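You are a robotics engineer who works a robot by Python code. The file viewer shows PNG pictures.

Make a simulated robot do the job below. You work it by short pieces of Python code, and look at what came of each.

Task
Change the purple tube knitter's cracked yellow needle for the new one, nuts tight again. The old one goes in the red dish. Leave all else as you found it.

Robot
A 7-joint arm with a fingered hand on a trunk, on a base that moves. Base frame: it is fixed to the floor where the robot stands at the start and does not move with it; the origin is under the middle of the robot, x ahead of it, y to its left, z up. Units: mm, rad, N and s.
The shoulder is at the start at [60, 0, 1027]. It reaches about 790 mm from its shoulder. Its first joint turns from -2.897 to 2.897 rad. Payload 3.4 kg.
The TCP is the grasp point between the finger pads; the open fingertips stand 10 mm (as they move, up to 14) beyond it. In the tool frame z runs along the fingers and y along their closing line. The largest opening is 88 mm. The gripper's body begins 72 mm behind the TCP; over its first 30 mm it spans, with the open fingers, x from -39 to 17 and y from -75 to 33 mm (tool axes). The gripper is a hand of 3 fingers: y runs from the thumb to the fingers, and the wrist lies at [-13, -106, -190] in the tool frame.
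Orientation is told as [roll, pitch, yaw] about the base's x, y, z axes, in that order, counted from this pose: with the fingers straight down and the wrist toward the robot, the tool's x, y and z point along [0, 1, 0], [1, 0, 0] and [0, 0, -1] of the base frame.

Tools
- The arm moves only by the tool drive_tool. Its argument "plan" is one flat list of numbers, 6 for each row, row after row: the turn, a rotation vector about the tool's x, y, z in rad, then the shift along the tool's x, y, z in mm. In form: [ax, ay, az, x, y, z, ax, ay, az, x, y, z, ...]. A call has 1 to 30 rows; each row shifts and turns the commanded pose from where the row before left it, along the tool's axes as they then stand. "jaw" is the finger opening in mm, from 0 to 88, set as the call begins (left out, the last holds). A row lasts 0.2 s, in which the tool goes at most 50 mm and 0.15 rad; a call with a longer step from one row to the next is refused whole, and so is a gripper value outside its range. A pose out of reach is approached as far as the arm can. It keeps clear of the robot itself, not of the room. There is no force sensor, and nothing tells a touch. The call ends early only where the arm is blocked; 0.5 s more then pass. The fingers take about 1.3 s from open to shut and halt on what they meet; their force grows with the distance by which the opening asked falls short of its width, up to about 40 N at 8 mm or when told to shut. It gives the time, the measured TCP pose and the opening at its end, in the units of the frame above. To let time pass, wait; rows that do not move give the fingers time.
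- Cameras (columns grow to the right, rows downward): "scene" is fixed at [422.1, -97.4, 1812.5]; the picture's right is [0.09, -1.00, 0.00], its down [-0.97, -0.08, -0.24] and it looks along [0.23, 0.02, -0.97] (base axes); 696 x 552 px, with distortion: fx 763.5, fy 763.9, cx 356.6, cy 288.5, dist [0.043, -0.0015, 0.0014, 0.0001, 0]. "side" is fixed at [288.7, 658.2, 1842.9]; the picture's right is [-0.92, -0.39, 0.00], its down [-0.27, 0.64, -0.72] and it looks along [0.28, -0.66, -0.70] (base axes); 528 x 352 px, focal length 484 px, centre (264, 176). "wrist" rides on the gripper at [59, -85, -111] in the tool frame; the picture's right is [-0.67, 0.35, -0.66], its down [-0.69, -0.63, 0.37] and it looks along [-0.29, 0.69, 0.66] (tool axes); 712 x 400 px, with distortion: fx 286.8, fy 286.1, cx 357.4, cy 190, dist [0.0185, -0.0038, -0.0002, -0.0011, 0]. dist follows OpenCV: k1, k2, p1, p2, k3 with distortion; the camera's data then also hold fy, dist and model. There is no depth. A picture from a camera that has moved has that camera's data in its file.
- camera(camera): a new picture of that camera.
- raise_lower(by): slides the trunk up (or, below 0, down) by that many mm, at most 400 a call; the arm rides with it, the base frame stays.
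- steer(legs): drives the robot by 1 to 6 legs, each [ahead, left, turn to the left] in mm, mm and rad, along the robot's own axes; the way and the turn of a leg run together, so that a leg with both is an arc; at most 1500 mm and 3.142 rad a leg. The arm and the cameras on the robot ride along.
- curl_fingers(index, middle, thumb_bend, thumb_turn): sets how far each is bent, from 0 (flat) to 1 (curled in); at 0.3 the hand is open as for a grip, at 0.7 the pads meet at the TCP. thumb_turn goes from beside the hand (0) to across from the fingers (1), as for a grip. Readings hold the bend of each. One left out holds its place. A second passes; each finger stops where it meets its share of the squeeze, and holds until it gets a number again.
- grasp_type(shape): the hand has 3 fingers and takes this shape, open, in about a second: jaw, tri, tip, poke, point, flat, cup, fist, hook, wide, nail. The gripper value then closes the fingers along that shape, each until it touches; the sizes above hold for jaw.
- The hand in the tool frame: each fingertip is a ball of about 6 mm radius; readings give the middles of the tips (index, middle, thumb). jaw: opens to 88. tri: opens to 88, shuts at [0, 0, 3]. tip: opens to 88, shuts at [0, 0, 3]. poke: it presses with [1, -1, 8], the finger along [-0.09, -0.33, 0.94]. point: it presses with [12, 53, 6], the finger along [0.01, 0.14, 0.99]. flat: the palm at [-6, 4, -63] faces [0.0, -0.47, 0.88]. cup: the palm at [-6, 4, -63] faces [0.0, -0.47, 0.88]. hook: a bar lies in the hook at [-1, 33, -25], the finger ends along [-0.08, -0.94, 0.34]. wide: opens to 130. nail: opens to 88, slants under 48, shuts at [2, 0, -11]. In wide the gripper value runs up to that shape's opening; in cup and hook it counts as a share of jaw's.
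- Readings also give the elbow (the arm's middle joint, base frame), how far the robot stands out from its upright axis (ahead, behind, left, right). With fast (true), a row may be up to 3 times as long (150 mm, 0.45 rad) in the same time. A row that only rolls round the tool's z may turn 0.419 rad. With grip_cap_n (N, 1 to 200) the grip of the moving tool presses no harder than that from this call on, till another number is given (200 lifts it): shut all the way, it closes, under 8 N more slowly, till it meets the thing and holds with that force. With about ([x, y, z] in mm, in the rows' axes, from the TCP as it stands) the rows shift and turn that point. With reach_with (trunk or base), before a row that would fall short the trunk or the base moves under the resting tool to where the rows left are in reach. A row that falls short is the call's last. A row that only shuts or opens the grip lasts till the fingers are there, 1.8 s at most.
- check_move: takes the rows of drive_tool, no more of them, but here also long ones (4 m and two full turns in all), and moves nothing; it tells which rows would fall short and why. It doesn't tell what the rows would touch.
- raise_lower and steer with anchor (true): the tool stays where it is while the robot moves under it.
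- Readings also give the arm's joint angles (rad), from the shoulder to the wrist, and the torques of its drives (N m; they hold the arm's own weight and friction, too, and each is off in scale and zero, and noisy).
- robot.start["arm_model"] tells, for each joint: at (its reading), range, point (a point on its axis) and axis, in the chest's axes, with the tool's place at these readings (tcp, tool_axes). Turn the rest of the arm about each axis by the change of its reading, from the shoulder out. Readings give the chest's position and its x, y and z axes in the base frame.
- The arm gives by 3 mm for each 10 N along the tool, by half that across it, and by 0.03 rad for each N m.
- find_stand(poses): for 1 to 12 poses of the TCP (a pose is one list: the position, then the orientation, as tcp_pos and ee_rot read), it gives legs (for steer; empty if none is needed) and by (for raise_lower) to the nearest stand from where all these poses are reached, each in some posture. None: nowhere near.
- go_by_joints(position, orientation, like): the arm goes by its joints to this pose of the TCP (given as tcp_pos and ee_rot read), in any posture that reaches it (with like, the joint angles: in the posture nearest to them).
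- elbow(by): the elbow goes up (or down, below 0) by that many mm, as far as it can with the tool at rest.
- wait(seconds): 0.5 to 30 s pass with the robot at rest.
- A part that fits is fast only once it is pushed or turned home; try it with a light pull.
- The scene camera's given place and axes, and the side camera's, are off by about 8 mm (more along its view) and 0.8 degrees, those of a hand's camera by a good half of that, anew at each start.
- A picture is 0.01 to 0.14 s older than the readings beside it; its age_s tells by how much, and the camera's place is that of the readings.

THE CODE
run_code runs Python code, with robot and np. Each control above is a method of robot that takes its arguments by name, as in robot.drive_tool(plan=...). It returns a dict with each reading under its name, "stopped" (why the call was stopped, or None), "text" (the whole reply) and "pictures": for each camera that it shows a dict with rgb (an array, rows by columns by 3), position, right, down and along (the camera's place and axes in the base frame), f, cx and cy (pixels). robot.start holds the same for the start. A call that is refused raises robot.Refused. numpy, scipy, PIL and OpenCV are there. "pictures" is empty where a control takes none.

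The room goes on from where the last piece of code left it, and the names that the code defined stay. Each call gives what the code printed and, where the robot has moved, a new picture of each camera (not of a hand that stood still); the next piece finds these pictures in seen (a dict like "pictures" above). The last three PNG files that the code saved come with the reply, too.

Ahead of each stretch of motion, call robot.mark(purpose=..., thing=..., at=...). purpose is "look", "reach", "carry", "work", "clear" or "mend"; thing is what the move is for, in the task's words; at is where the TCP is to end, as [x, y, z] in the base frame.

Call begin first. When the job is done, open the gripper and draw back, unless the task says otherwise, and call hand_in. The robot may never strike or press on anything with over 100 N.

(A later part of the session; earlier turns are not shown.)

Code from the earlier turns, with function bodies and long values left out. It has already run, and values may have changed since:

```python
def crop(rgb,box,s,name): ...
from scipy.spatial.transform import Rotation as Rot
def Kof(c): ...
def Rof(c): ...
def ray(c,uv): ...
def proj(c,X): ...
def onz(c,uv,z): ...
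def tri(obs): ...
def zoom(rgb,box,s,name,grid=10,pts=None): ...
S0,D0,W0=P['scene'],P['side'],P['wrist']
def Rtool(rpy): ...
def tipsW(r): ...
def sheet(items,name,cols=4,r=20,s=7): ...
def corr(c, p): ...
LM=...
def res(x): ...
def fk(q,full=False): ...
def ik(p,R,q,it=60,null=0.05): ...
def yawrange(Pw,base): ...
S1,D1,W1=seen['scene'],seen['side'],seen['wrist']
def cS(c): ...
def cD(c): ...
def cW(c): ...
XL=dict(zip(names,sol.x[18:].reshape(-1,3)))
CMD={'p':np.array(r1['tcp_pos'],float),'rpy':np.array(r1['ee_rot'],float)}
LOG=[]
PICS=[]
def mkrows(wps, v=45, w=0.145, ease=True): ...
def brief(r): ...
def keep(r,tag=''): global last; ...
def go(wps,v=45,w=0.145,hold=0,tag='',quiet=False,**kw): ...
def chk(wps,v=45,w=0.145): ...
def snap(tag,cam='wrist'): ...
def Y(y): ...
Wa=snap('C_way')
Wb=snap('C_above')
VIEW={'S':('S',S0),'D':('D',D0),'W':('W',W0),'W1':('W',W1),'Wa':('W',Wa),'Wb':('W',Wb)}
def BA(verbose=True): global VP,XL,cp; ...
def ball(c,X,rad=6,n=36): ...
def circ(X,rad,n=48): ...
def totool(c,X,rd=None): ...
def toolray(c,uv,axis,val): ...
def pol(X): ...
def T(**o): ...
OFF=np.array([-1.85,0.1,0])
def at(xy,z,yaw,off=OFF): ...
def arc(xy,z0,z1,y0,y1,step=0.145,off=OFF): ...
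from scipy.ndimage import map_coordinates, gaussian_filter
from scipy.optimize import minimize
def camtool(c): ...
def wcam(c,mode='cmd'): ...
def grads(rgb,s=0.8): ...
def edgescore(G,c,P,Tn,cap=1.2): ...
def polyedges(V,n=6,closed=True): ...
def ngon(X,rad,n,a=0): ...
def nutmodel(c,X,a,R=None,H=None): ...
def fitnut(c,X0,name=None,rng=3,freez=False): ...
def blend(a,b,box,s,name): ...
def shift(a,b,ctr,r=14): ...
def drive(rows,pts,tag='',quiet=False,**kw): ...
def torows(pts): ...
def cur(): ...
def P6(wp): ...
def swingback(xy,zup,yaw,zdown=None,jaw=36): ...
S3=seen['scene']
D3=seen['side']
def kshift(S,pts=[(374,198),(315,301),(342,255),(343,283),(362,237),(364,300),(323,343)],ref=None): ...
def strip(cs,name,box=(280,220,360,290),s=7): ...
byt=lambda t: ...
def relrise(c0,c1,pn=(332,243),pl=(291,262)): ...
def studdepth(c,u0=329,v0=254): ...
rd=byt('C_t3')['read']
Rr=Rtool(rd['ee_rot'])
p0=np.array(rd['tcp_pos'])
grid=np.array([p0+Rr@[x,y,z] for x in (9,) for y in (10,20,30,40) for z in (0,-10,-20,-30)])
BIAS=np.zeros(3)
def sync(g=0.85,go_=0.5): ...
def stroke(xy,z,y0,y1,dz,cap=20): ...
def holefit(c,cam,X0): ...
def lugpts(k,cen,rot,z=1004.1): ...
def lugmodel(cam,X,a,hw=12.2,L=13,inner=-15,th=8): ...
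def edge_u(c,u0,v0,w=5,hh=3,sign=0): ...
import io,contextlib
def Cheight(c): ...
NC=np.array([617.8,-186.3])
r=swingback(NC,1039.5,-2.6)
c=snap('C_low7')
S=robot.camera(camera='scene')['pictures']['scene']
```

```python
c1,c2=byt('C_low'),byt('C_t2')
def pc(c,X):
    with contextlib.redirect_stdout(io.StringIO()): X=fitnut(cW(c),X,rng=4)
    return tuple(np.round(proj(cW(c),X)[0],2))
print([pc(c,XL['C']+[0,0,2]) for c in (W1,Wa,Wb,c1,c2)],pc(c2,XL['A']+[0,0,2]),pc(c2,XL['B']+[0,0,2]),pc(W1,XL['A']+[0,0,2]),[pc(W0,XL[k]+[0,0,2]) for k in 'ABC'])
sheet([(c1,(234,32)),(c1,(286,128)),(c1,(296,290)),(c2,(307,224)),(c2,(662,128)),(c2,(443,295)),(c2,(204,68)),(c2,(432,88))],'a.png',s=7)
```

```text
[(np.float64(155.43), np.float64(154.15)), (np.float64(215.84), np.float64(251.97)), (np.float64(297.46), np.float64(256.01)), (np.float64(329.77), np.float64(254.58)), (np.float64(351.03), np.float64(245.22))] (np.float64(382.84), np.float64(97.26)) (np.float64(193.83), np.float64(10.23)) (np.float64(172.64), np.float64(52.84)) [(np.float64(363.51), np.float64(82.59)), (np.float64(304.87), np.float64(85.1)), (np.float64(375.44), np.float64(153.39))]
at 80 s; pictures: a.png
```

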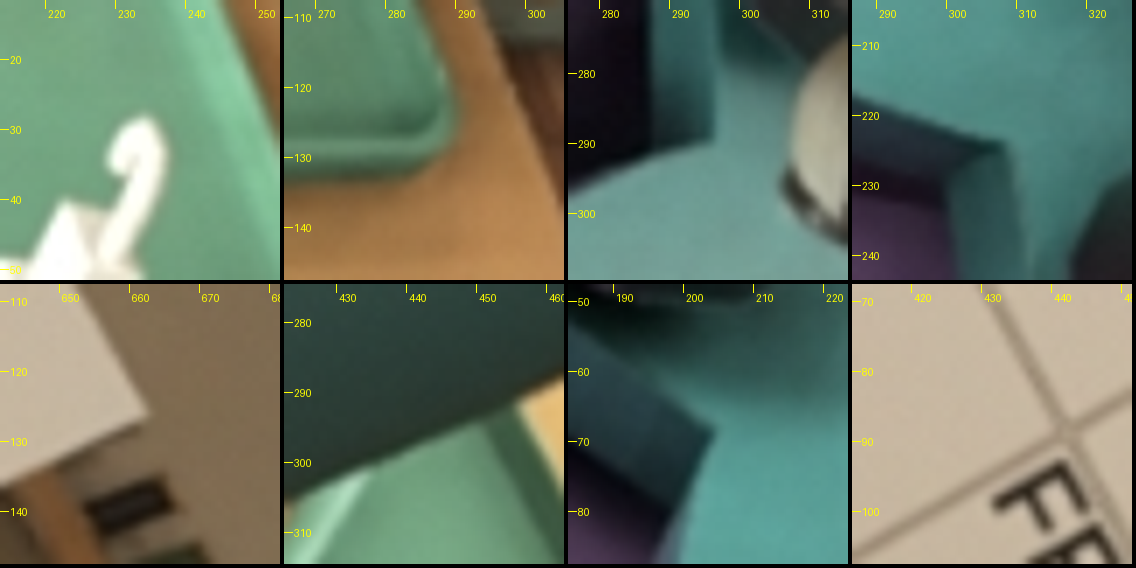

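```python
VIEW['c1']=('W',c1);VIEW['c2']=('W',c2)
LM['C'].update(W1=(155.2,154.4),Wa=(215.5,252.3),Wb=(297.1,256.2),c1=(329.5,254.6),c2=(350.0,245.5))
LM['A'].update(c2=(382.8,97.3)); LM['B'].update(c2=(193.8,10.2))
LM['needle'].update(c1=(234,30)); LM['trayNL'].update(c1=(287,128)); LM['lugC1'].update(c1=(296.3,289.7)); LM['lugC2'].update(c2=(308.3,223.8)); LM['cardTR'].update(c2=(662.6,126)); LM['cross'].update(c2=(442.5,88.5))
BA()
CT=[camtool(c) for c in PICS]; CT0=(np.mean([a for a,b in CT],0),Rot.from_matrix([b for a,b in CT]).mean().as_matrix()); print(CT0[0],np.std([a for a,b in CT],0))
```

```text
cost 31.63463421424309
{'S': array([ 0.014,  0.014,  0.007,  6.286,  2.354, -6.078]), 'D': array([ 0.001, -0.006, -0.005,  0.472,  0.721, -4.49 ]), 'W': array([-0.001,  0.005,  0.001,  1.375, -0.54 ,  3.531])}
[[ 0.     0.002  0.002 -0.064 -0.382  0.062]
 [ 0.     0.001 -0.001  0.151 -0.02  -0.194]
 [-0.    -0.001 -0.     0.015  0.336  0.028]
 [-0.001 -0.    -0.001  0.059  0.301 -0.145]
 [ 0.002  0.     0.001 -0.185 -0.955  0.038]
 [-0.001 -0.001 -0.     0.079  0.293  0.263]]
A [ 729.688 -109.021 1020.261] {'S': [0.5, -0.2], 'D': [0.1, -0.6], 'W': [0.1, 0.4], 'W1': [-0.0, 0.1], 'c2': [-0.3, -1.0]}
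B [ 606.513  -53.868 1020.346] {'S': [-0.1, -0.5], 'D': [0.2, -0.1], 'W': [-0.3, 0.1], 'c2': [-0.1, 0.2]}
C [ 621.188 -188.381 1020.227] {'S': [0.4, -0.2], 'D': [0.1, -0.5], 'W': [0.1, 0.6], 'W1': [-0.3, -0.1], 'Wa': [-0.1, 0.0], 'Wb': [-0.0, 0.0], 'c1': [-0.0, -0.1], 'c2': [0.0, -0.2]}
cardBL [790.664 165.576 900.937] {'S': [-0.0, -0.4], 'D': [0.9, 0.3]}
t1 [654.249 209.351 895.817] {'S': [0.4, 0.2], 'D': [-0.8, 0.7]}
t2 [497.49   37.501 895.667] {'S': [-0.0, 0.6], 'D': [-0.3, -0.4], 'W': [0.1, -0.4]}
trayFL [ 847.462 -332.592  909.017] {'S': [0.7, 0.1], 'D': [-0.7, -0.0], 'W1': [-0.4, 0.1], 'Wa': [-0.4, 0.0]}
trayNL [ 517.157 -328.451  907.894] {'S': [-0.2, -0.3], 'D': [-0.1, 0.9], 'W1': [0.1, -0.0], 'c1': [0.5, -0.9]}
trayNR [ 515.529 -637.822  909.336] {'D': [-0.0, -0.4], 'W': [-0.1, 0.1], 'Wb': [-0.3, 0.1]}
cardTR [ 930.321 -255.123 1165.107] {'D': [0.3, 0.3], 'W': [-0.1, -0.2], 'W1': [0.3, -0.2], 'c2': [-0.1, 0.1]}
cross [ 851.798 -112.023 1024.73 ] {'S': [-0.2, 0.1], 'W': [0.3, -0.6], 'c2': [-0.0, 0.4]}
needle [ 581.924 -386.387  968.469] {'S': [-0.1, -0.0], 'D': [0.0, 0.1], 'W1': [0.7, 0.0], 'Wa': [-0.4, 0.3], 'Wb': [0.4, -0.2], 'c1': [-0.0, 0.2]}
cardBR [ 780.558 -252.229  904.56 ] {'S': [-1.2, 0.0], 'W1': [0.1, 0.8], 'Wa': [0.1, -0.4], 'Wb': [0.0, -0.0]}
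lugC1 [ 638.591 -178.673 1005.063] {'Wb': [0.2, 0.5], 'Wa': [0.2, -0.2], 'S': [-0.1, 0.1], 'c1': [-0.2, -0.1]}
lugC2 [ 616.37  -168.693 1005.041] {'Wb': [-0.4, 0.4], 'Wa': [0.2, 0.5], 'W1': [-0.1, -0.2], 'S': [-0.3, -0.0], 'W': [1.7, 0.2], 'c2': [0.4, 0.3]}
[[0.3, 3.8], [-0.1, 5.1], [0.3, -0.1], [0.1, 0.2], [-0.5, -0.3], [-1.1, -0.9], [-0.1, -2.2], [0.5, 1.2], [-0.1, 0.0], [-0.0, -0.4], [0.6, -0.5]]
[  56.867  -81.408 -110.612] [0.696 0.791 0.723]
at 80 s; pictures: none, as the robot has not moved
```

```python
def tipcentre(t):
    t=np.array(t)[:,:2]; A=2*(t[1:]-t[0]); b=(t[1:]**2).sum(1)-(t[0]**2).sum(); c=np.linalg.solve(A,b); return c,np.linalg.norm(t[0]-c)
def nut_in_tool(c,ztop,name=None):
    cam=wcam(c,'read'); p=np.array(c['read']['tcp_pos']); R=Rtool(c['read']['ee_rot'])
    X0=p+R@OFF; X0[2]=ztop
    with contextlib.redirect_stdout(io.StringIO()): X=fitnut(cam,X0,name)
    return R.T@(X-p)
for t,z in (('C_grip',1020.3),('C_t1',1020.4),('C_t2',1020.8),('C_g2',1020.8),('C_t3',1021.3)):
    c=byt(t); print(t,tipcentre(c['read']['fingertips']),nut_in_tool(c,z))
for t,z in (('C_low',1020.3),('C_low2',1020.8),('C_low3',1021.3),('C_low4',1021.8),('C_low5',1022.3),('C_low6',1022.8),('C_low7',1023.3)): fitnut(wcam(byt(t),'read'),[618,-187,z],rng=4);fitnut(cW(byt(t)),[618,-187,z],rng=4)
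```

```text
C_grip (array([-5.236, -0.531]), np.float64(16.87711331026128)) [-2.744  0.083 -1.895]
C_t1 (array([-0.838, -0.513]), np.float64(16.5199683202758)) [-1.696  0.492 -1.1  ]
C_t2 (array([-1.543,  1.092]), np.float64(16.40450999587286)) [-3.038  2.031 -1.27 ]
C_g2 (array([-0.938, -0.054]), np.float64(16.872094835483967)) [-2.219  0.986  0.594]
C_t3 (array([-2.164,  0.037]), np.float64(16.110856521680347)) [-2.466  1.372  0.506]
nut [ 621.7  -187.82 1020.3 ] ang 2.2 score 0.694
nut [ 621.56 -187.06 1020.3 ] ang 17.9 score 0.695
nut [ 619.75 -188.31 1020.8 ] ang 5.0 score 0.71
nut [ 619.21 -187.31 1020.8 ] ang 5.0 score 0.709
nut [ 617.73 -187.87 1021.3 ] ang 2.5 score 0.681
nut [ 617.64 -186.68 1021.3 ] ang 2.5 score 0.671
nut [ 617.51 -186.66 1021.8 ] ang 22.6 score 0.719
nut [ 615.87 -187.87 1021.8 ] ang 25.3 score 0.718
nut [ 617.16 -186.76 1022.3 ] ang 20.9 score 0.731
nut [ 618.97 -187.11 1022.3 ] ang 22.4 score 0.719
nut [ 617.45 -186.08 1022.8 ] ang 17.1 score 0.705
nut [ 617.29 -186.89 1022.8 ] ang 16.9 score 0.711
nut [ 614.57 -185.93 1023.3 ] ang 2.6 score 0.705
nut [ 613.29 -185.87 1023.3 ] ang 2.7 score 0.708
at 80 s; pictures: none, as the robot has not moved
```

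```python
def grip(xy,z,y0,ztop,cap=20,name=None):
    sync(); go([at(xy,z,y0)],v=10,quiet=True)
    r=go([],hold=1,jaw=0,grip_cap_n=cap)
    c=snap('grip'); o=nut_in_tool(c,ztop,name); tc,rad=tipcentre(r['fingertips'])
    off=np.array([o[0]*.8+tc[0]*.2,(o[1]+tc[1]+.6)/2,0]); sync(.7)
    axy=(CMD['p']+Rtool(CMD['rpy'])@off)[:2]
    print('pic',o,'tips',tc,round(rad,1),'off',off,'axis',axy)
    return axy,off
def stroke(xy,ztop,y0,y1,dz,cap=20):
    axy,off=grip(xy,ztop-1,y0,ztop,cap); z=CMD['p'][2]
    r=go(arc(axy,z,z+dz,y0,y1,0.145,off)); print(r['fingertips'],r['joint torques'])
    return axy
def Cheight(c,z):
    cam=wcam(c,'read')
    with contextlib.redirect_stdout(io.StringIO()): X=fitnut(cam,[*NC,z],rng=4)
    u,v=proj(cam,X)[0]
    e=edge_u(c,u-36.5,v-2,3.5); return X,round(u-e,2)
NC=np.array([615.0,-185.9])
stroke(NC,1023.3,-2.6,0.4,0.5)
sync(.5)
r=swingback(NC,1040,-2.6)
c=snap('C_low8'); print(Cheight(byt('C_low7'),1023.3),Cheight(c,1023.8))
S=robot.camera(camera='scene')['pictures']['scene']; kshift(S,[(315,301),(343,283),(362,237)])
strip([byt(t) for t in ('C_low5','C_low6','C_low7','C_low8')],'a.png')
```

```text
t 82.0 tcp [614.0, -187.8, 1021.7] rot [-0.005, -0.001, -2.596] err [-2.  -0.4 -0.6] [-0.005 -0.001  0.004] gap 20.7 stop None
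pic [-1.29  -1.284 -1.595] tips [-1.876 -2.48 ] 17.6 off [-1.407 -1.582  0.   ] axis [ 615.238 -185.667]
t 86.7 tcp [619.3, -185.8, 1021.6] rot [-0.003, -0.007, 0.401] err [ 3.2 -2.  -0.8] [-0.003 -0.007  0.001] gap 16.2 stop None
[[6.1, 12.6, 3.7], [-9.3, 10.8, 3.7], [0.9, -17.8, 2.2]] [-2.68, -2.02, 2.22, -4.31, 0.35, 0.85, 0.13]
t 90.6 tcp [615.8, -185.3, 1039.9] rot [-0.001, 0.001, -2.6] err [-0.2  2.1 -0.1] [-0.001  0.001  0.   ] gap 37.3 stop None
(array([ 614.571, -185.939, 1023.3  ]), np.float64(36.5)) (array([ 614.29, -185.56, 1023.8 ]), np.float64(37.4))
(315, 301) (array([-2.21, -0.36], dtype=float32), 0.864); (343, 283) (array([-1.6 ,  0.91], dtype=float32), 0.985); (362, 237) (array([0.05, 1.46], dtype=float32), 0.985);
at 91 s; pictures: scene, wrist, side, a.png
```

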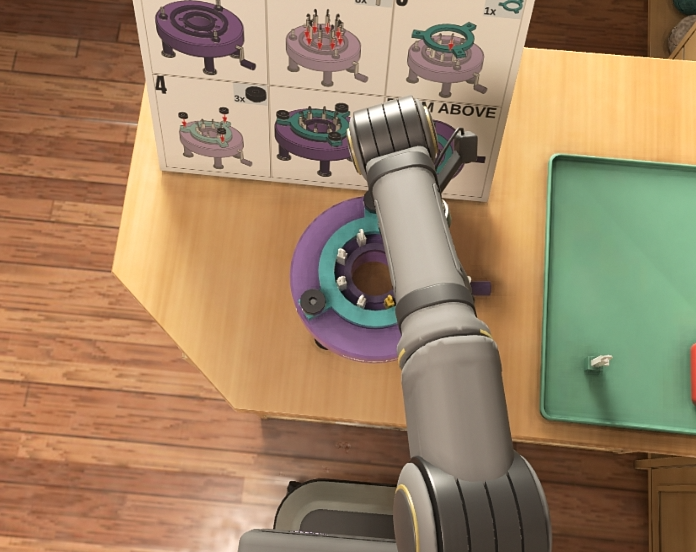

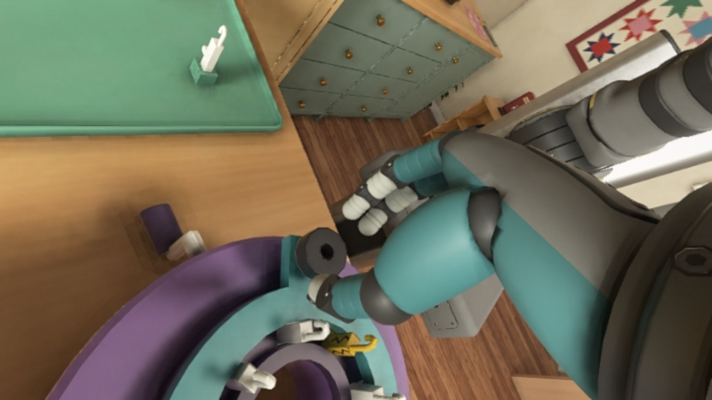

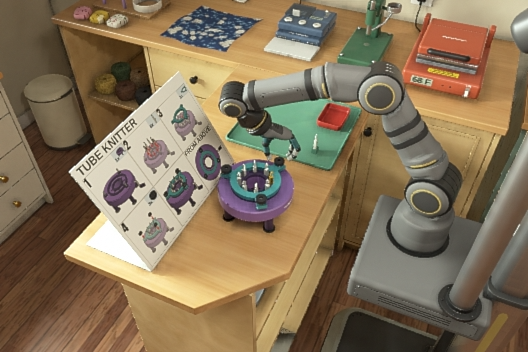

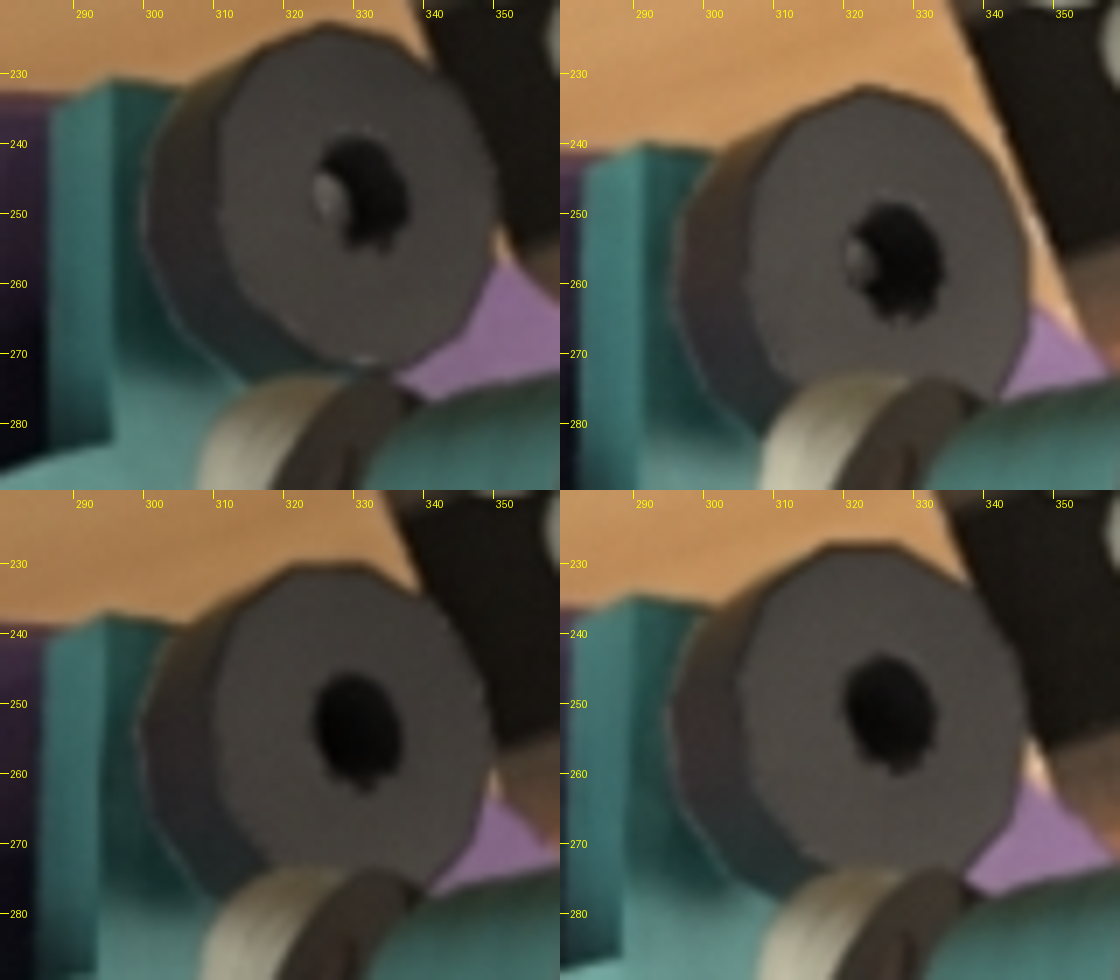

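```python
for tag,rd,p,rpy in LOG[-26:]:
    pf,Rf=fk(np.array(rd['joint angles'])); Rc=np.array(rd['chest axes']).T
    print(rd['t'],np.round(p,1),np.round(rpy,3),'read-cmd',np.round(np.array(rd['tcp_pos'])-p,1),'fk-read',np.round(Rc@pf+[186.5,-174,1087.1]-rd['tcp_pos'],1),rd['chest position'],rd['trunk travel left (down, up)'])
```

```text
22.2 [ 620.  -188.8 1020.1] [ 0.   0.  -2.6] read-cmd [0.3 0.1 1.3] fk-read [ 0.7  0.7 -0.5] [186.5, -173.8, 1087.3] [-560.0, 30.0]
23.4 [ 620.  -188.8 1020.1] [ 0.   0.  -2.6] read-cmd [0.4 0.1 1.3] fk-read [ 0.6  0.7 -0.5] [186.5, -173.8, 1087.3] [-560.0, 30.0]
28.4 [ 618.2 -185.6 1023.1] [0.  0.  0.4] read-cmd [ 1.  -0.2 -1.3] fk-read [ 0.9 -0.2  0.2] [186.5, -174.4, 1087.2] [-560.0, 30.0]
29.3 [ 618.2 -185.6 1026.1] [0.  0.  0.4] read-cmd [ 1.3  1.3 -1.5] fk-read [ 0.4  0.5 -0.6] [186.6, -174.2, 1087.2] [-560.0, 30.0]
30.3 [ 618.2 -185.6 1020.6] [0.  0.  0.4] read-cmd [ 1.  -0.4  0.3] fk-read [1.4 0.6 0.9] [186.1, -174.2, 1087.4] [-560.0, 30.0]
34.2 [ 620.  -188.8 1038.6] [ 0.   0.  -2.6] read-cmd [ 0.7 -0.8  0.1] fk-read [ 1.1  2.  -0.7] [186.5, -173.8, 1087.7] [-560.0, 30.0]
35.0 [ 618.8 -188.3 1019.9] [ 0.   0.  -2.6] read-cmd [ 0.8  0.1 -0.2] fk-read [ 0.6  0.3 -0.1] [186.6, -173.8, 1087.7] [-560.0, 30.0]
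37.1 [ 618.8 -188.3 1019.9] [ 0.   0.  -2.6] read-cmd [ 0.5 -0.2 -0.4] fk-read [ 1.7  0.9 -0.4] [186.3, -174.2, 1087.7] [-560.0, 30.0]
41.8 [ 617.  -185.1 1021.1] [0.  0.  0.4] read-cmd [ 0.8  1.3 -1.1] fk-read [ 1.5  0.5 -0.1] [185.9, -175.7, 1087.6] [-560.0, 30.0]
45.6 [ 618.8 -188.3 1038.6] [ 0.   0.  -2.6] read-cmd [ 1.6  1.8 -1.8] fk-read [1.  0.9 1. ] [186.0, -174.9, 1085.6] [-560.0, 30.0]
46.5 [ 618.8 -188.5 1020.7] [ 0.   0.  -2.6] read-cmd [ 2.6  1.  -1.1] fk-read [ 0.4  0.8 -0.1] [186.1, -174.9, 1085.6] [-560.0, 30.0]
48.1 [ 618.8 -188.5 1020.7] [ 0.   0.  -2.6] read-cmd [ 2.2 -0.1 -2.6] fk-read [0.6 0.1 1.3] [186.1, -175.3, 1085.6] [-560.0, 30.0]
52.8 [ 617.  -185.3 1021.9] [0.  0.  0.4] read-cmd [ 0.3  2.  -2.8] fk-read [2.3 0.8 0.9] [186.0, -174.6, 1085.7] [-560.0, 30.0]
57.0 [ 618.8 -188.5 1038.6] [ 0.   0.  -2.6] read-cmd [ 2.1  3.  -2.8] fk-read [ 1.2 -0.1  0.8] [186.0, -174.2, 1088.6] [-560.0, 30.0]
58.0 [ 619.  -188.3 1021.5] [ 0.   0.  -2.6] read-cmd [1.2 0.3 0.7] fk-read [ 0.8  0.8 -0.4] [185.9, -174.1, 1088.6] [-560.0, 30.0]
59.6 [ 619.  -188.3 1021.5] [ 0.   0.  -2.6] read-cmd [ 1.6  0.7 -0.5] fk-read [-0.1 -0.4  0.3] [186.1, -174.2, 1088.5] [-560.0, 30.0]
64.3 [ 617.2 -185.1 1022.1] [0.  0.  0.4] read-cmd [ 1.2  0.3 -0.1] fk-read [-0.2  0.   0.6] [185.8, -174.1, 1088.5] [-560.0, 30.0]
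68.9 [ 619.  -188.3 1039. ] [ 0.   0.  -2.6] read-cmd [-0.8 -0.7  0.1] fk-read [ 0.4 -0.5 -0.1] [185.9, -174.2, 1088.3] [-560.0, 30.0]
69.7 [ 618.8 -187.8 1022. ] [ 0.   0.  -2.6] read-cmd [-0.3 -0.8 -0.5] fk-read [0.5 0.8 0.1] [186.0, -174.1, 1088.3] [-560.0, 30.0]
71.1 [ 618.8 -187.8 1022. ] [ 0.   0.  -2.6] read-cmd [-0.4 -0.9 -0.5] fk-read [ 1.   0.6 -0. ] [185.9, -174.3, 1088.3] [-560.0, 30.0]
75.8 [ 617.  -184.6 1022.6] [0.  0.  0.4] read-cmd [ 0.6 -1.  -0.7] fk-read [0.6 1.2 0.5] [186.0, -174.7, 1088.3] [-560.0, 30.0]
79.8 [ 618.8 -187.8 1039.5] [ 0.   0.  -2.6] read-cmd [-0.2  0.   0.6] fk-read [ 0.7  1.1 -0.1] [185.9, -174.1, 1088.7] [-560.0, 30.0]
80.8 [ 616.  -187.4 1022.3] [ 0.   0.  -2.6] read-cmd [-0.4  1.3  0.2] fk-read [0.6 0.4 0.5] [185.9, -174.1, 1088.7] [-560.0, 30.0]
82.0 [ 616.  -187.4 1022.3] [ 0.   0.  -2.6] read-cmd [-2.  -0.4 -0.6] fk-read [1.8 1.5 0.6] [185.6, -174.3, 1088.7] [-560.0, 30.0]
86.7 [ 616.1 -183.8 1022.4] [0.  0.  0.4] read-cmd [ 3.2 -2.  -0.8] fk-read [0.6 1.1 0.6] [186.3, -175.3, 1086.9] [-560.0, 30.0]
90.6 [ 616.  -187.4 1040. ] [ 0.   0.  -2.6] read-cmd [-0.2  2.1 -0.1] fk-read [ 1.   0.7 -0.2] [186.9, -174.3, 1086.3] [-560.0, 30.0]
at 91 s; pictures: none, as the robot has not moved
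```

```python
ZL=1005.05
def fitlug(cam,X0,a0,name=None,free=False):
    G=grads(cam['rgb']); X0=np.array([X0[0],X0[1],ZL])
    def model(x):
        X=X0+[x[0],x[1],0]; a=a0+x[2]/30
        P,T_=lugmodel(cam,X,a,*LUGP)
        cen=X-78*np.array([np.cos(a),np.sin(a),0])
        out=[P];ot=[T_]
        for rad,rg in ((RO,[(-50,-12),(12,50)]),(RI,[(-50,50)])):
            for lo,hi in rg:
                t=a+np.radians(np.arange(lo,hi,1.5)); out.append(cen+rad*np.c_[np.cos(t),np.sin(t),0*t]); ot.append(np.c_[-np.sin(t),np.cos(t),0*t])
        return np.vstack(out),np.vstack(ot)
    f=lambda x:-edgescore(G,cam,*model(x))
    st=sorted([(f([dx,dy,da]),dx,dy,da) for dx in range(-2,3) for dy in range(-2,3) for da in (-.6,0,.6)])[:3]
    s=min([minimize(f,np.array(b[1:],float),method='Nelder-Mead',options=dict(initial_simplex=np.vstack([b[1:],np.array(b[1:])+np.eye(3)*.5]),xatol=.01,fatol=1e-5)) for b in st],key=lambda s:s.fun)
    X=X0+[s.x[0],s.x[1],0]
    if name:
        u,v=proj(cam,X)[0].astype(int); zoom(cam['rgb'],(u-110,v-70,u+110,v+120),5,name,pts=proj(cam,model(s.x)[0]))
    return X,a0+s.x[2]/30,-s.fun
LUGP=(12.2,13,-15,8); RO,RI=63.5,45.5
def nutheight(c,xy,a0,z0,name=None):
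    cam=wcam(c,'read'); L,a,sc=fitlug(cam,xy,a0,name)
    with contextlib.redirect_stdout(io.StringIO()): X=fitnut(cam,[L[0],L[1],z0],rng=2)
    d=X-cam['position']; k=((L[:2]-X[:2])@d[:2])/(d[:2]@d[:2]); Xt=X+k*d
    return np.round(L[:2],2),round(np.degrees(a),1),round(sc,2),round(Xt[2],2),np.round(Xt[:2]-L[:2],2)
for i,(t,xy) in enumerate((('C_low',(621.7,-187.8)),('C_low2',(620,-188)),('C_low3',(618,-187.5)),('C_low4',(617.5,-186.7)),('C_low5',(617.2,-186.7)),('C_low6',(617.4,-186.1)),('C_low7',(614.6,-186)),('C_low8',(614.3,-185.6)))):
    print(t,nutheight(byt(t),xy,np.radians(-114-.3*i),1020.3+.5*i,'a.png' if i==7 else None))
```

```text
C_low (array([ 621.87, -187.77]), np.float64(-113.4), np.float64(0.66), np.float64(1020.22), array([0.03, 0.28]))
C_low2 (array([ 619.83, -188.16]), np.float64(-113.8), np.float64(0.66), np.float64(1020.88), array([-0.01, -0.16]))
C_low3 (array([ 617.77, -187.66]), np.float64(-114.5), np.float64(0.68), np.float64(1021.33), array([-0.02, -0.21]))
C_low4 (array([ 618.29, -186.58]), np.float64(-114.5), np.float64(0.64), np.float64(1022.75), array([-0.01, -0.13]))
C_low5 (array([ 618.38, -186.35]), np.float64(-114.7), np.float64(0.63), np.float64(1023.74), array([-0.03, -0.49]))
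C_low6 (array([ 618.32, -186.37]), np.float64(-114.2), np.float64(0.68), np.float64(1023.93), array([0.02, 0.2 ]))
C_low7 (array([ 615.47, -185.88]), np.float64(-115.4), np.float64(0.65), np.float64(1024.4), array([-0.01, -0.14]))
C_low8 (array([ 615.31, -186.01]), np.float64(-115.2), np.float64(0.65), np.float64(1025.12), array([0.03, 0.38]))
at 91 s; pictures: a.png
```

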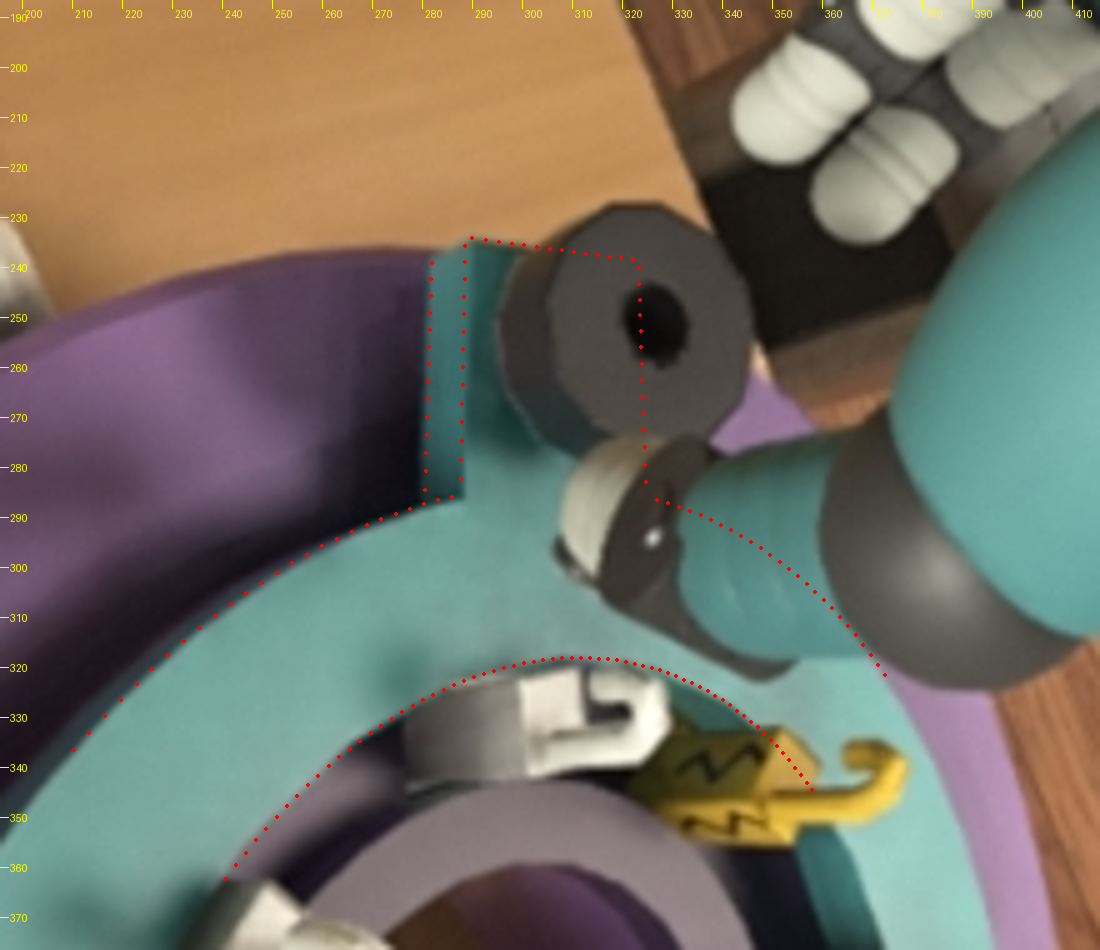

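```python
NC=np.array([615.3,-186.0])
print(chk([at(NC,1025,-2.6),at(NC,1025,2.5)],v=100,w=0.2))
def grip(xy,z,y0,ztop,cap=20,name=None):
    sync(.5); go([at(xy,z,y0)],v=10,quiet=True)
    r=go([],hold=1,jaw=0,grip_cap_n=cap)
    c=snap('grip'); o=nut_in_tool(c,ztop,name); tc,rad=tipcentre(r['fingertips'])
    off=np.array([o[0]*.8+tc[0]*.2,(o[1]+tc[1]+.6)/2,0])
    axy=(np.array(r['tcp_pos'])+Rtool(r['ee_rot'])@off)[:2]
    print('pic',o,'tips',tc,round(rad,1),'off',off,'axis',axy)
    return (axy+np.array(xy))/2,off
axy,off=grip(NC,1025.1,-2.6,1025.1)
r=go(arc(axy,1025.1,1025.8,-2.6,0.55,0.145,off))
c=snap('mid')
zoom(c['rgb'],(290,140,420,290),7,'a.png')
```

```text
every row is in reach
fingertips at the last pose, as now bent (base frame): [[591.0, -175.0, 1022.0], [600.0, -164.0, 1022.0], [634.0, -200.0, 1023.0]]
t 93.0 tcp [616.0, -186.0, 1025.5] rot [-0.001, 0.0, -2.596] err [-0.3  1.5  0.4] [-0.001  0.     0.004] gap 20.2 stop None
pic [-1.052  0.279  0.401] tips [ 0.423 -0.347] 17.6 off [-0.757  0.266  0.   ] axis [ 615.379 -185.491]
t 98.0 tcp [615.5, -184.9, 1025.8] rot [-0.006, 0.0, 0.551] err [0.8 0.3 0. ] [-0.006  0.     0.001] gap 19.0 stop None
at 98 s; pictures: scene, wrist, side, a.png
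```

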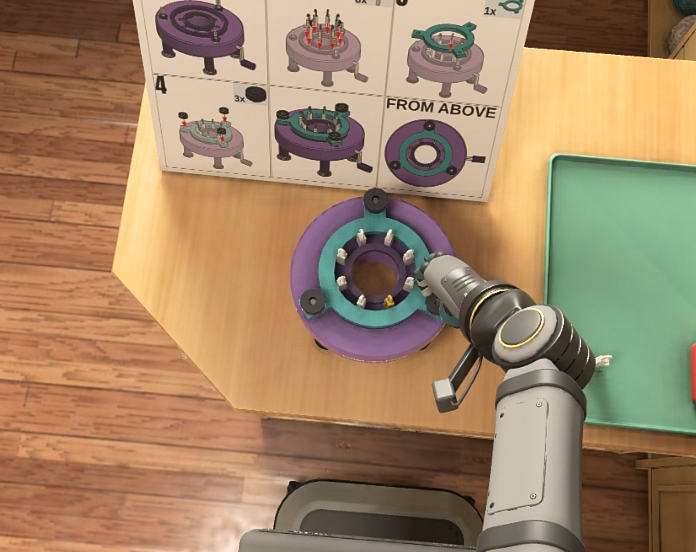

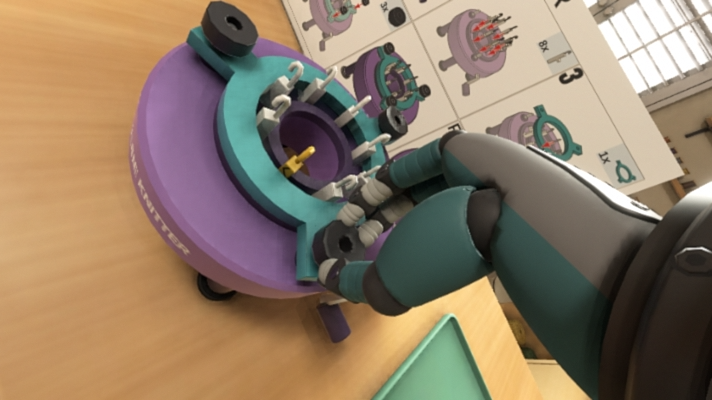

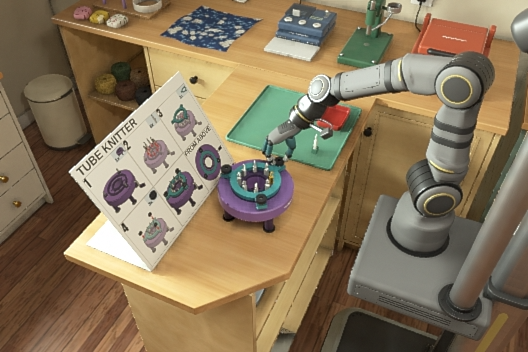

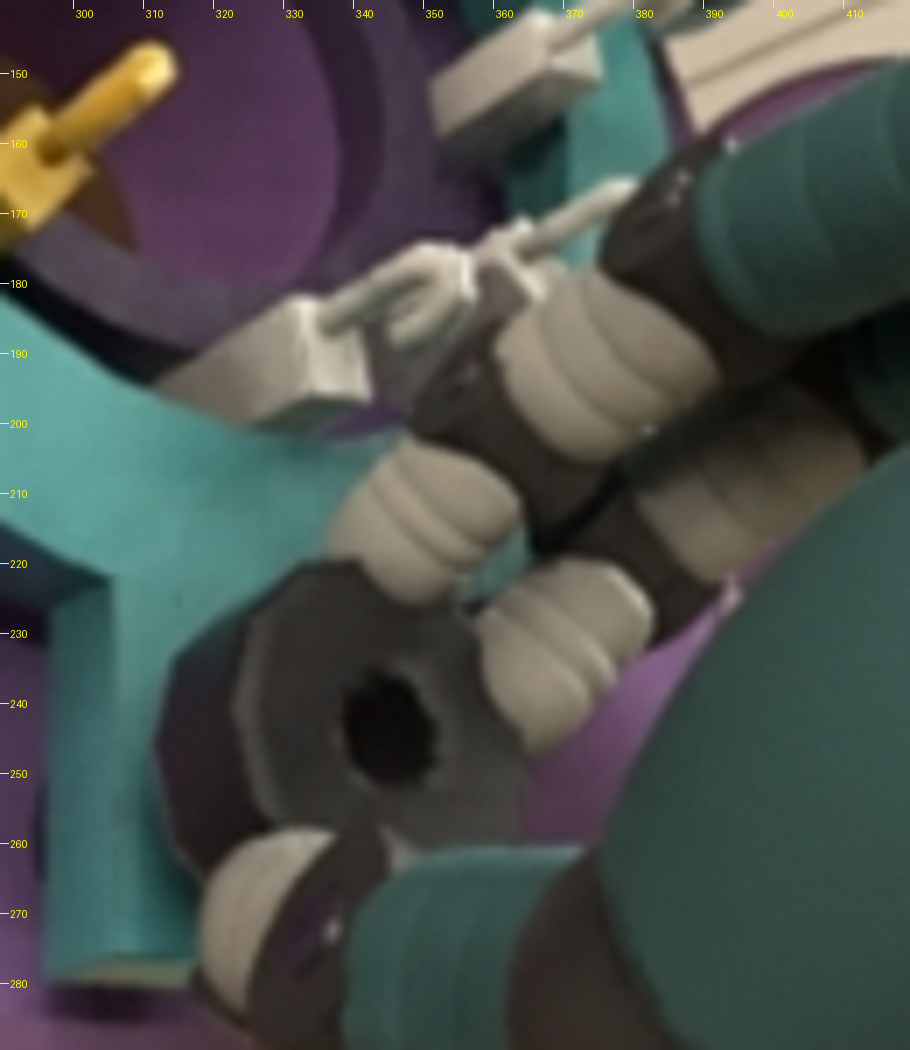

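```python
print(nutheight(c,NC,np.radians(-115.3),1025.8,'a.png'))
print(nutheight(byt('C_t3'),(618,-187),np.radians(-114.5),1021.5))
r=go(arc(axy,1025.8,1026.4,0.55,2.5,0.145,off)); print(r['text'])
c=snap('C_end')
print(nutheight(c,NC,np.radians(-115.3),1026.3,'b.png'))
zoom(c['rgb'],(290,180,420,300),8,'c.png')
```

```text
(array([ 617.38, -185.29]), np.float64(-116.7), np.float64(0.62), np.float64(1024.82), array([0.03, 0.46]))
(array([ 620.58, -186.81]), np.float64(-115.2), np.float64(0.58), np.float64(1022.35), array([-0.14, -0.59]))
t 101.4 tcp [616.1, -184.8, 1024.5] rot [0.004, -0.007, 2.506] err [ 1.   1.7 -1.9] [ 0.004 -0.007  0.006] gap 18.0 stop None
t: 101.4
tcp_pos: [616.1, -184.8, 1024.5]
ee_rot: [0.004, -0.007, 2.506]
finger_gap: 18.0
shape: jaw
bend: [0.62, 0.65, 0.6, 1.0]
fingertips: [[4.6, 14.6, 3.9], [-10.6, 12.6, 1.7], [0.6, -17.3, 1.2]]
joint angles: [-0.182, 0.585, -0.447, 1.384, 0.469, 1.847, -2.801]
joint torques: [0.58, -7.29, -1.55, -4.44, -0.26, 0.79, 0.05]
elbow: [417.6, -160.4, 1286.9]
joints allow a turn about the tool's z of: [2.269, -1.047]
trunk travel left (down, up): [-560.0, 30.0]
robot x, y, heading: [185.0, -173.2, -0.004]
stands out: [581.0, 270.0, 276.0, 275.0]
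chest position: [187.1, -174.4, 1087.3]
chest axes: [[1.0, -0.0037, -0.0003], [0.0037, 1.0, -0.0007], [0.0003, 0.0007, 1.0]]
(array([ 616.33, -184.76]), np.float64(-114.8), np.float64(0.65), np.float64(1023.97), array([-0.18, -0.06]))
at 101 s; pictures: scene, wrist, side, a.png, b.png, c.png
```

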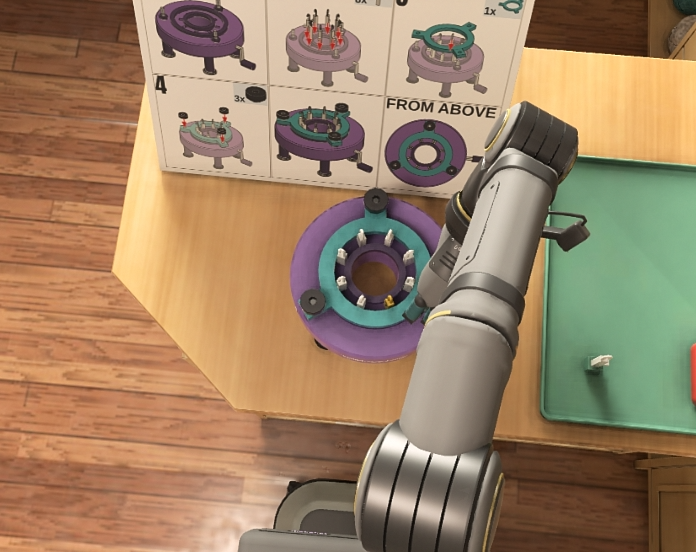

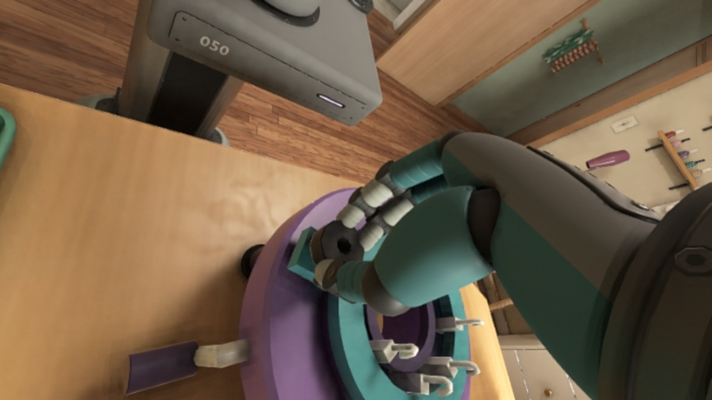

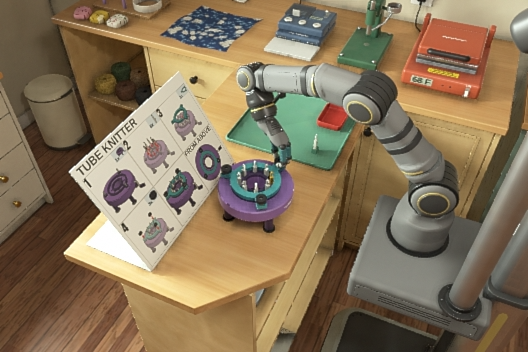

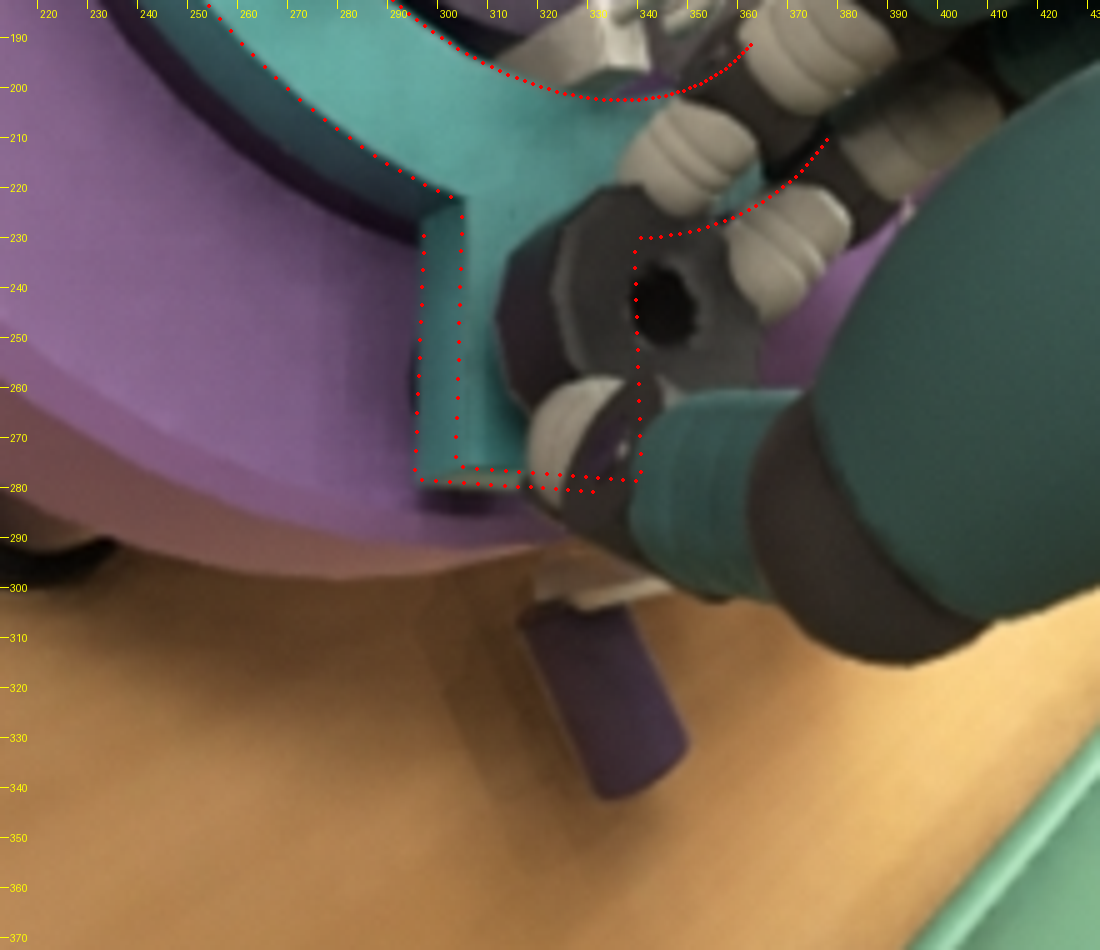

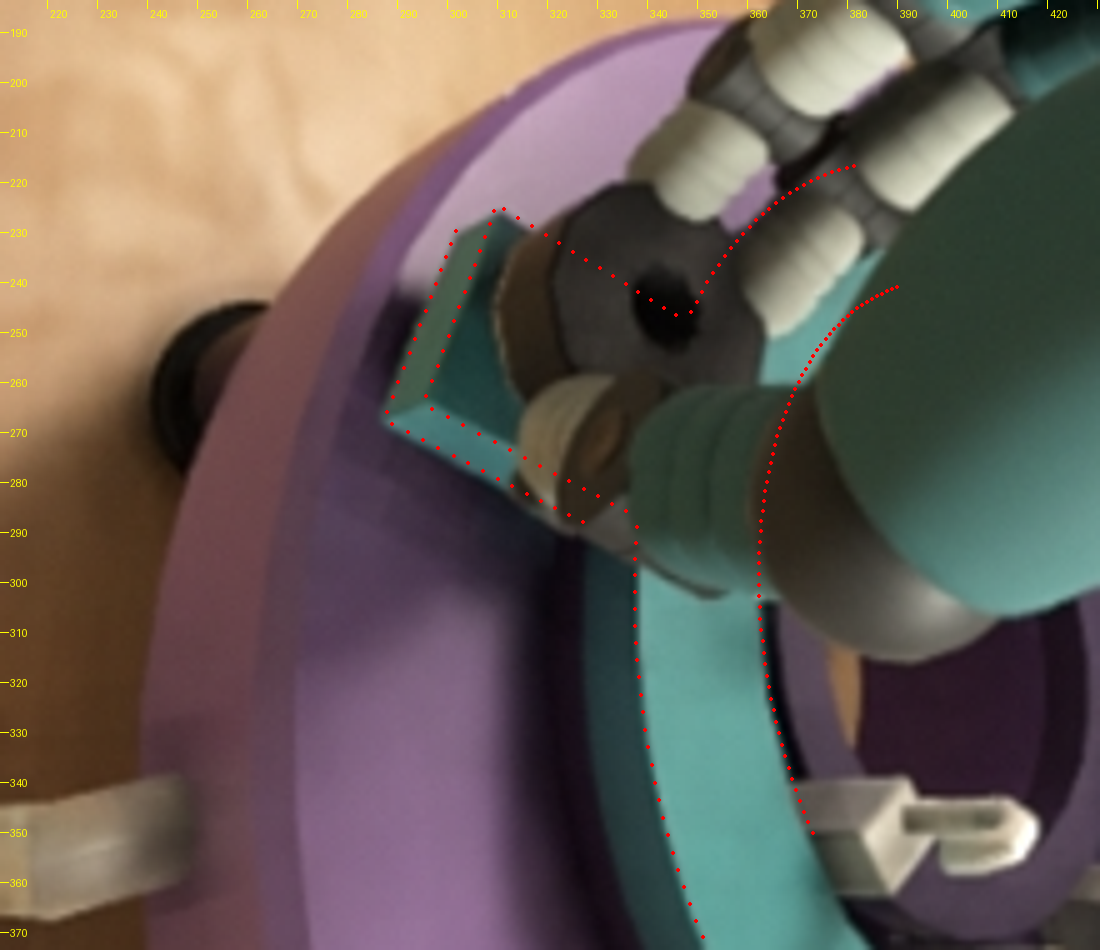

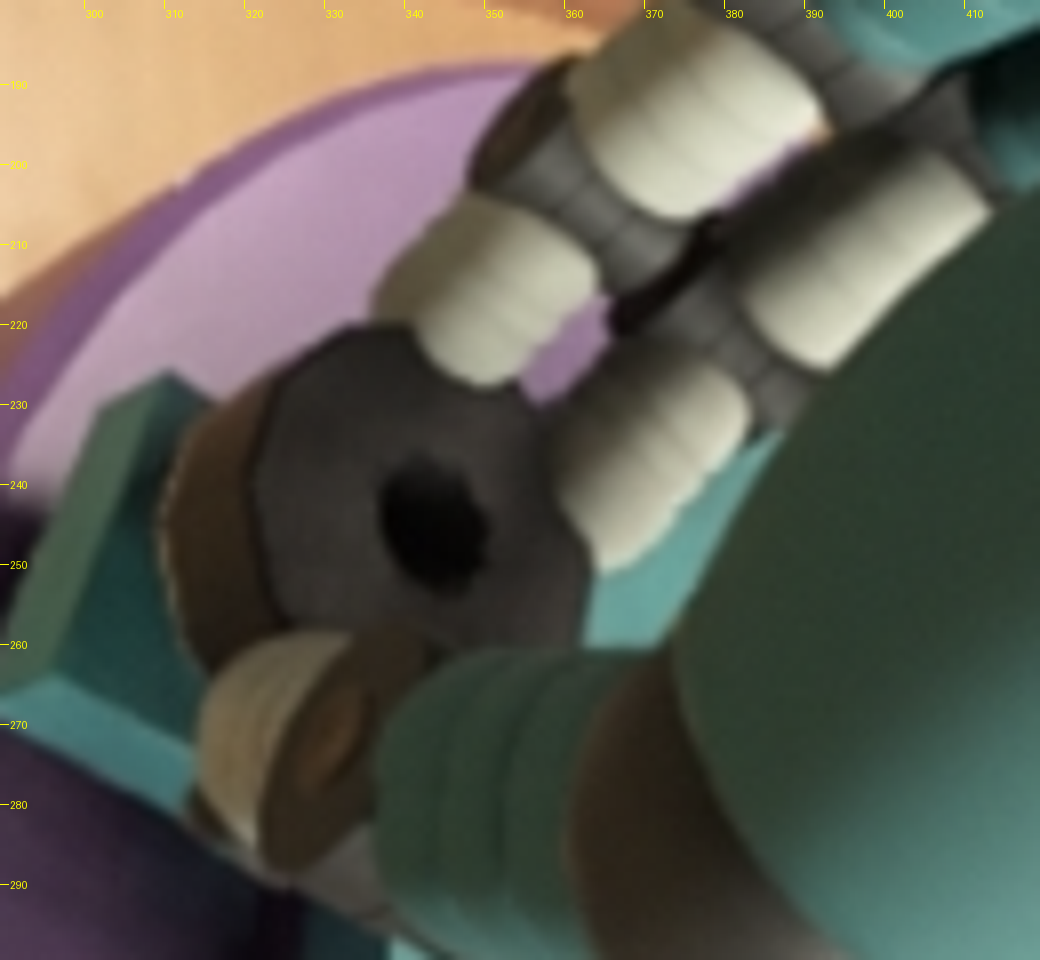

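```python
cA=c; SA=seen['scene']
r=go([(CMD['p']+[0,0,3.5],CMD['rpy'])],v=1.8)
c=snap('C_pull2')
for p in [(343,244),(298,262),(255,265),(385,350),(200,355)]: print(p,shift(cA['rgb'],c['rgb'],p,14))
kshift(robot.camera(camera='scene')['pictures']['scene'],ref=SA)
print(nutheight(c,NC,np.radians(-115.3),1027))
zoom(c['rgb'],(280,180,420,300),8,'c.png')
```

```text
t 102.4 tcp [615.8, -184.9, 1027.8] rot [0.001, -0.008, 2.501] err [ 0.7  1.6 -2.1] [ 0.001 -0.008  0.001] gap 18.1 stop None
(343, 244) (array([-0.36, -0.27], dtype=float32), 0.953)
(298, 262) (array([-1.49,  1.34], dtype=float32), 0.961)
(255, 265) (array([-0.76,  0.36], dtype=float32), 0.988)
(385, 350) (array([-2.76,  0.25], dtype=float32), 0.988)
(200, 355) (array([-0.72,  0.39], dtype=float32), 0.995)
(374, 198) (array([-0.  ,  0.01], dtype=float32), 1.0); (315, 301) (array([0.01, 0.01], dtype=float32), 0.999); (342, 255) (array([-0.  ,  0.02], dtype=float32), 1.0); (343, 283) (array([-0.,  0.], dtype=float32), 1.0); (362, 237) (array([0.01, 0.01], dtype=float32), 1.0); (364, 300) (array([0.01, 0.  ], dtype=float32), 1.0); (323, 343) (array([-0.01, -0.02], dtype=float32), 1.0); 
(array([ 617.11, -183.98]), np.float64(-115.4), np.float64(0.63), np.float64(1027.11), array([-1.49, -0.51]))
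at 102 s; pictures: scene, wrist, side, c.png
```

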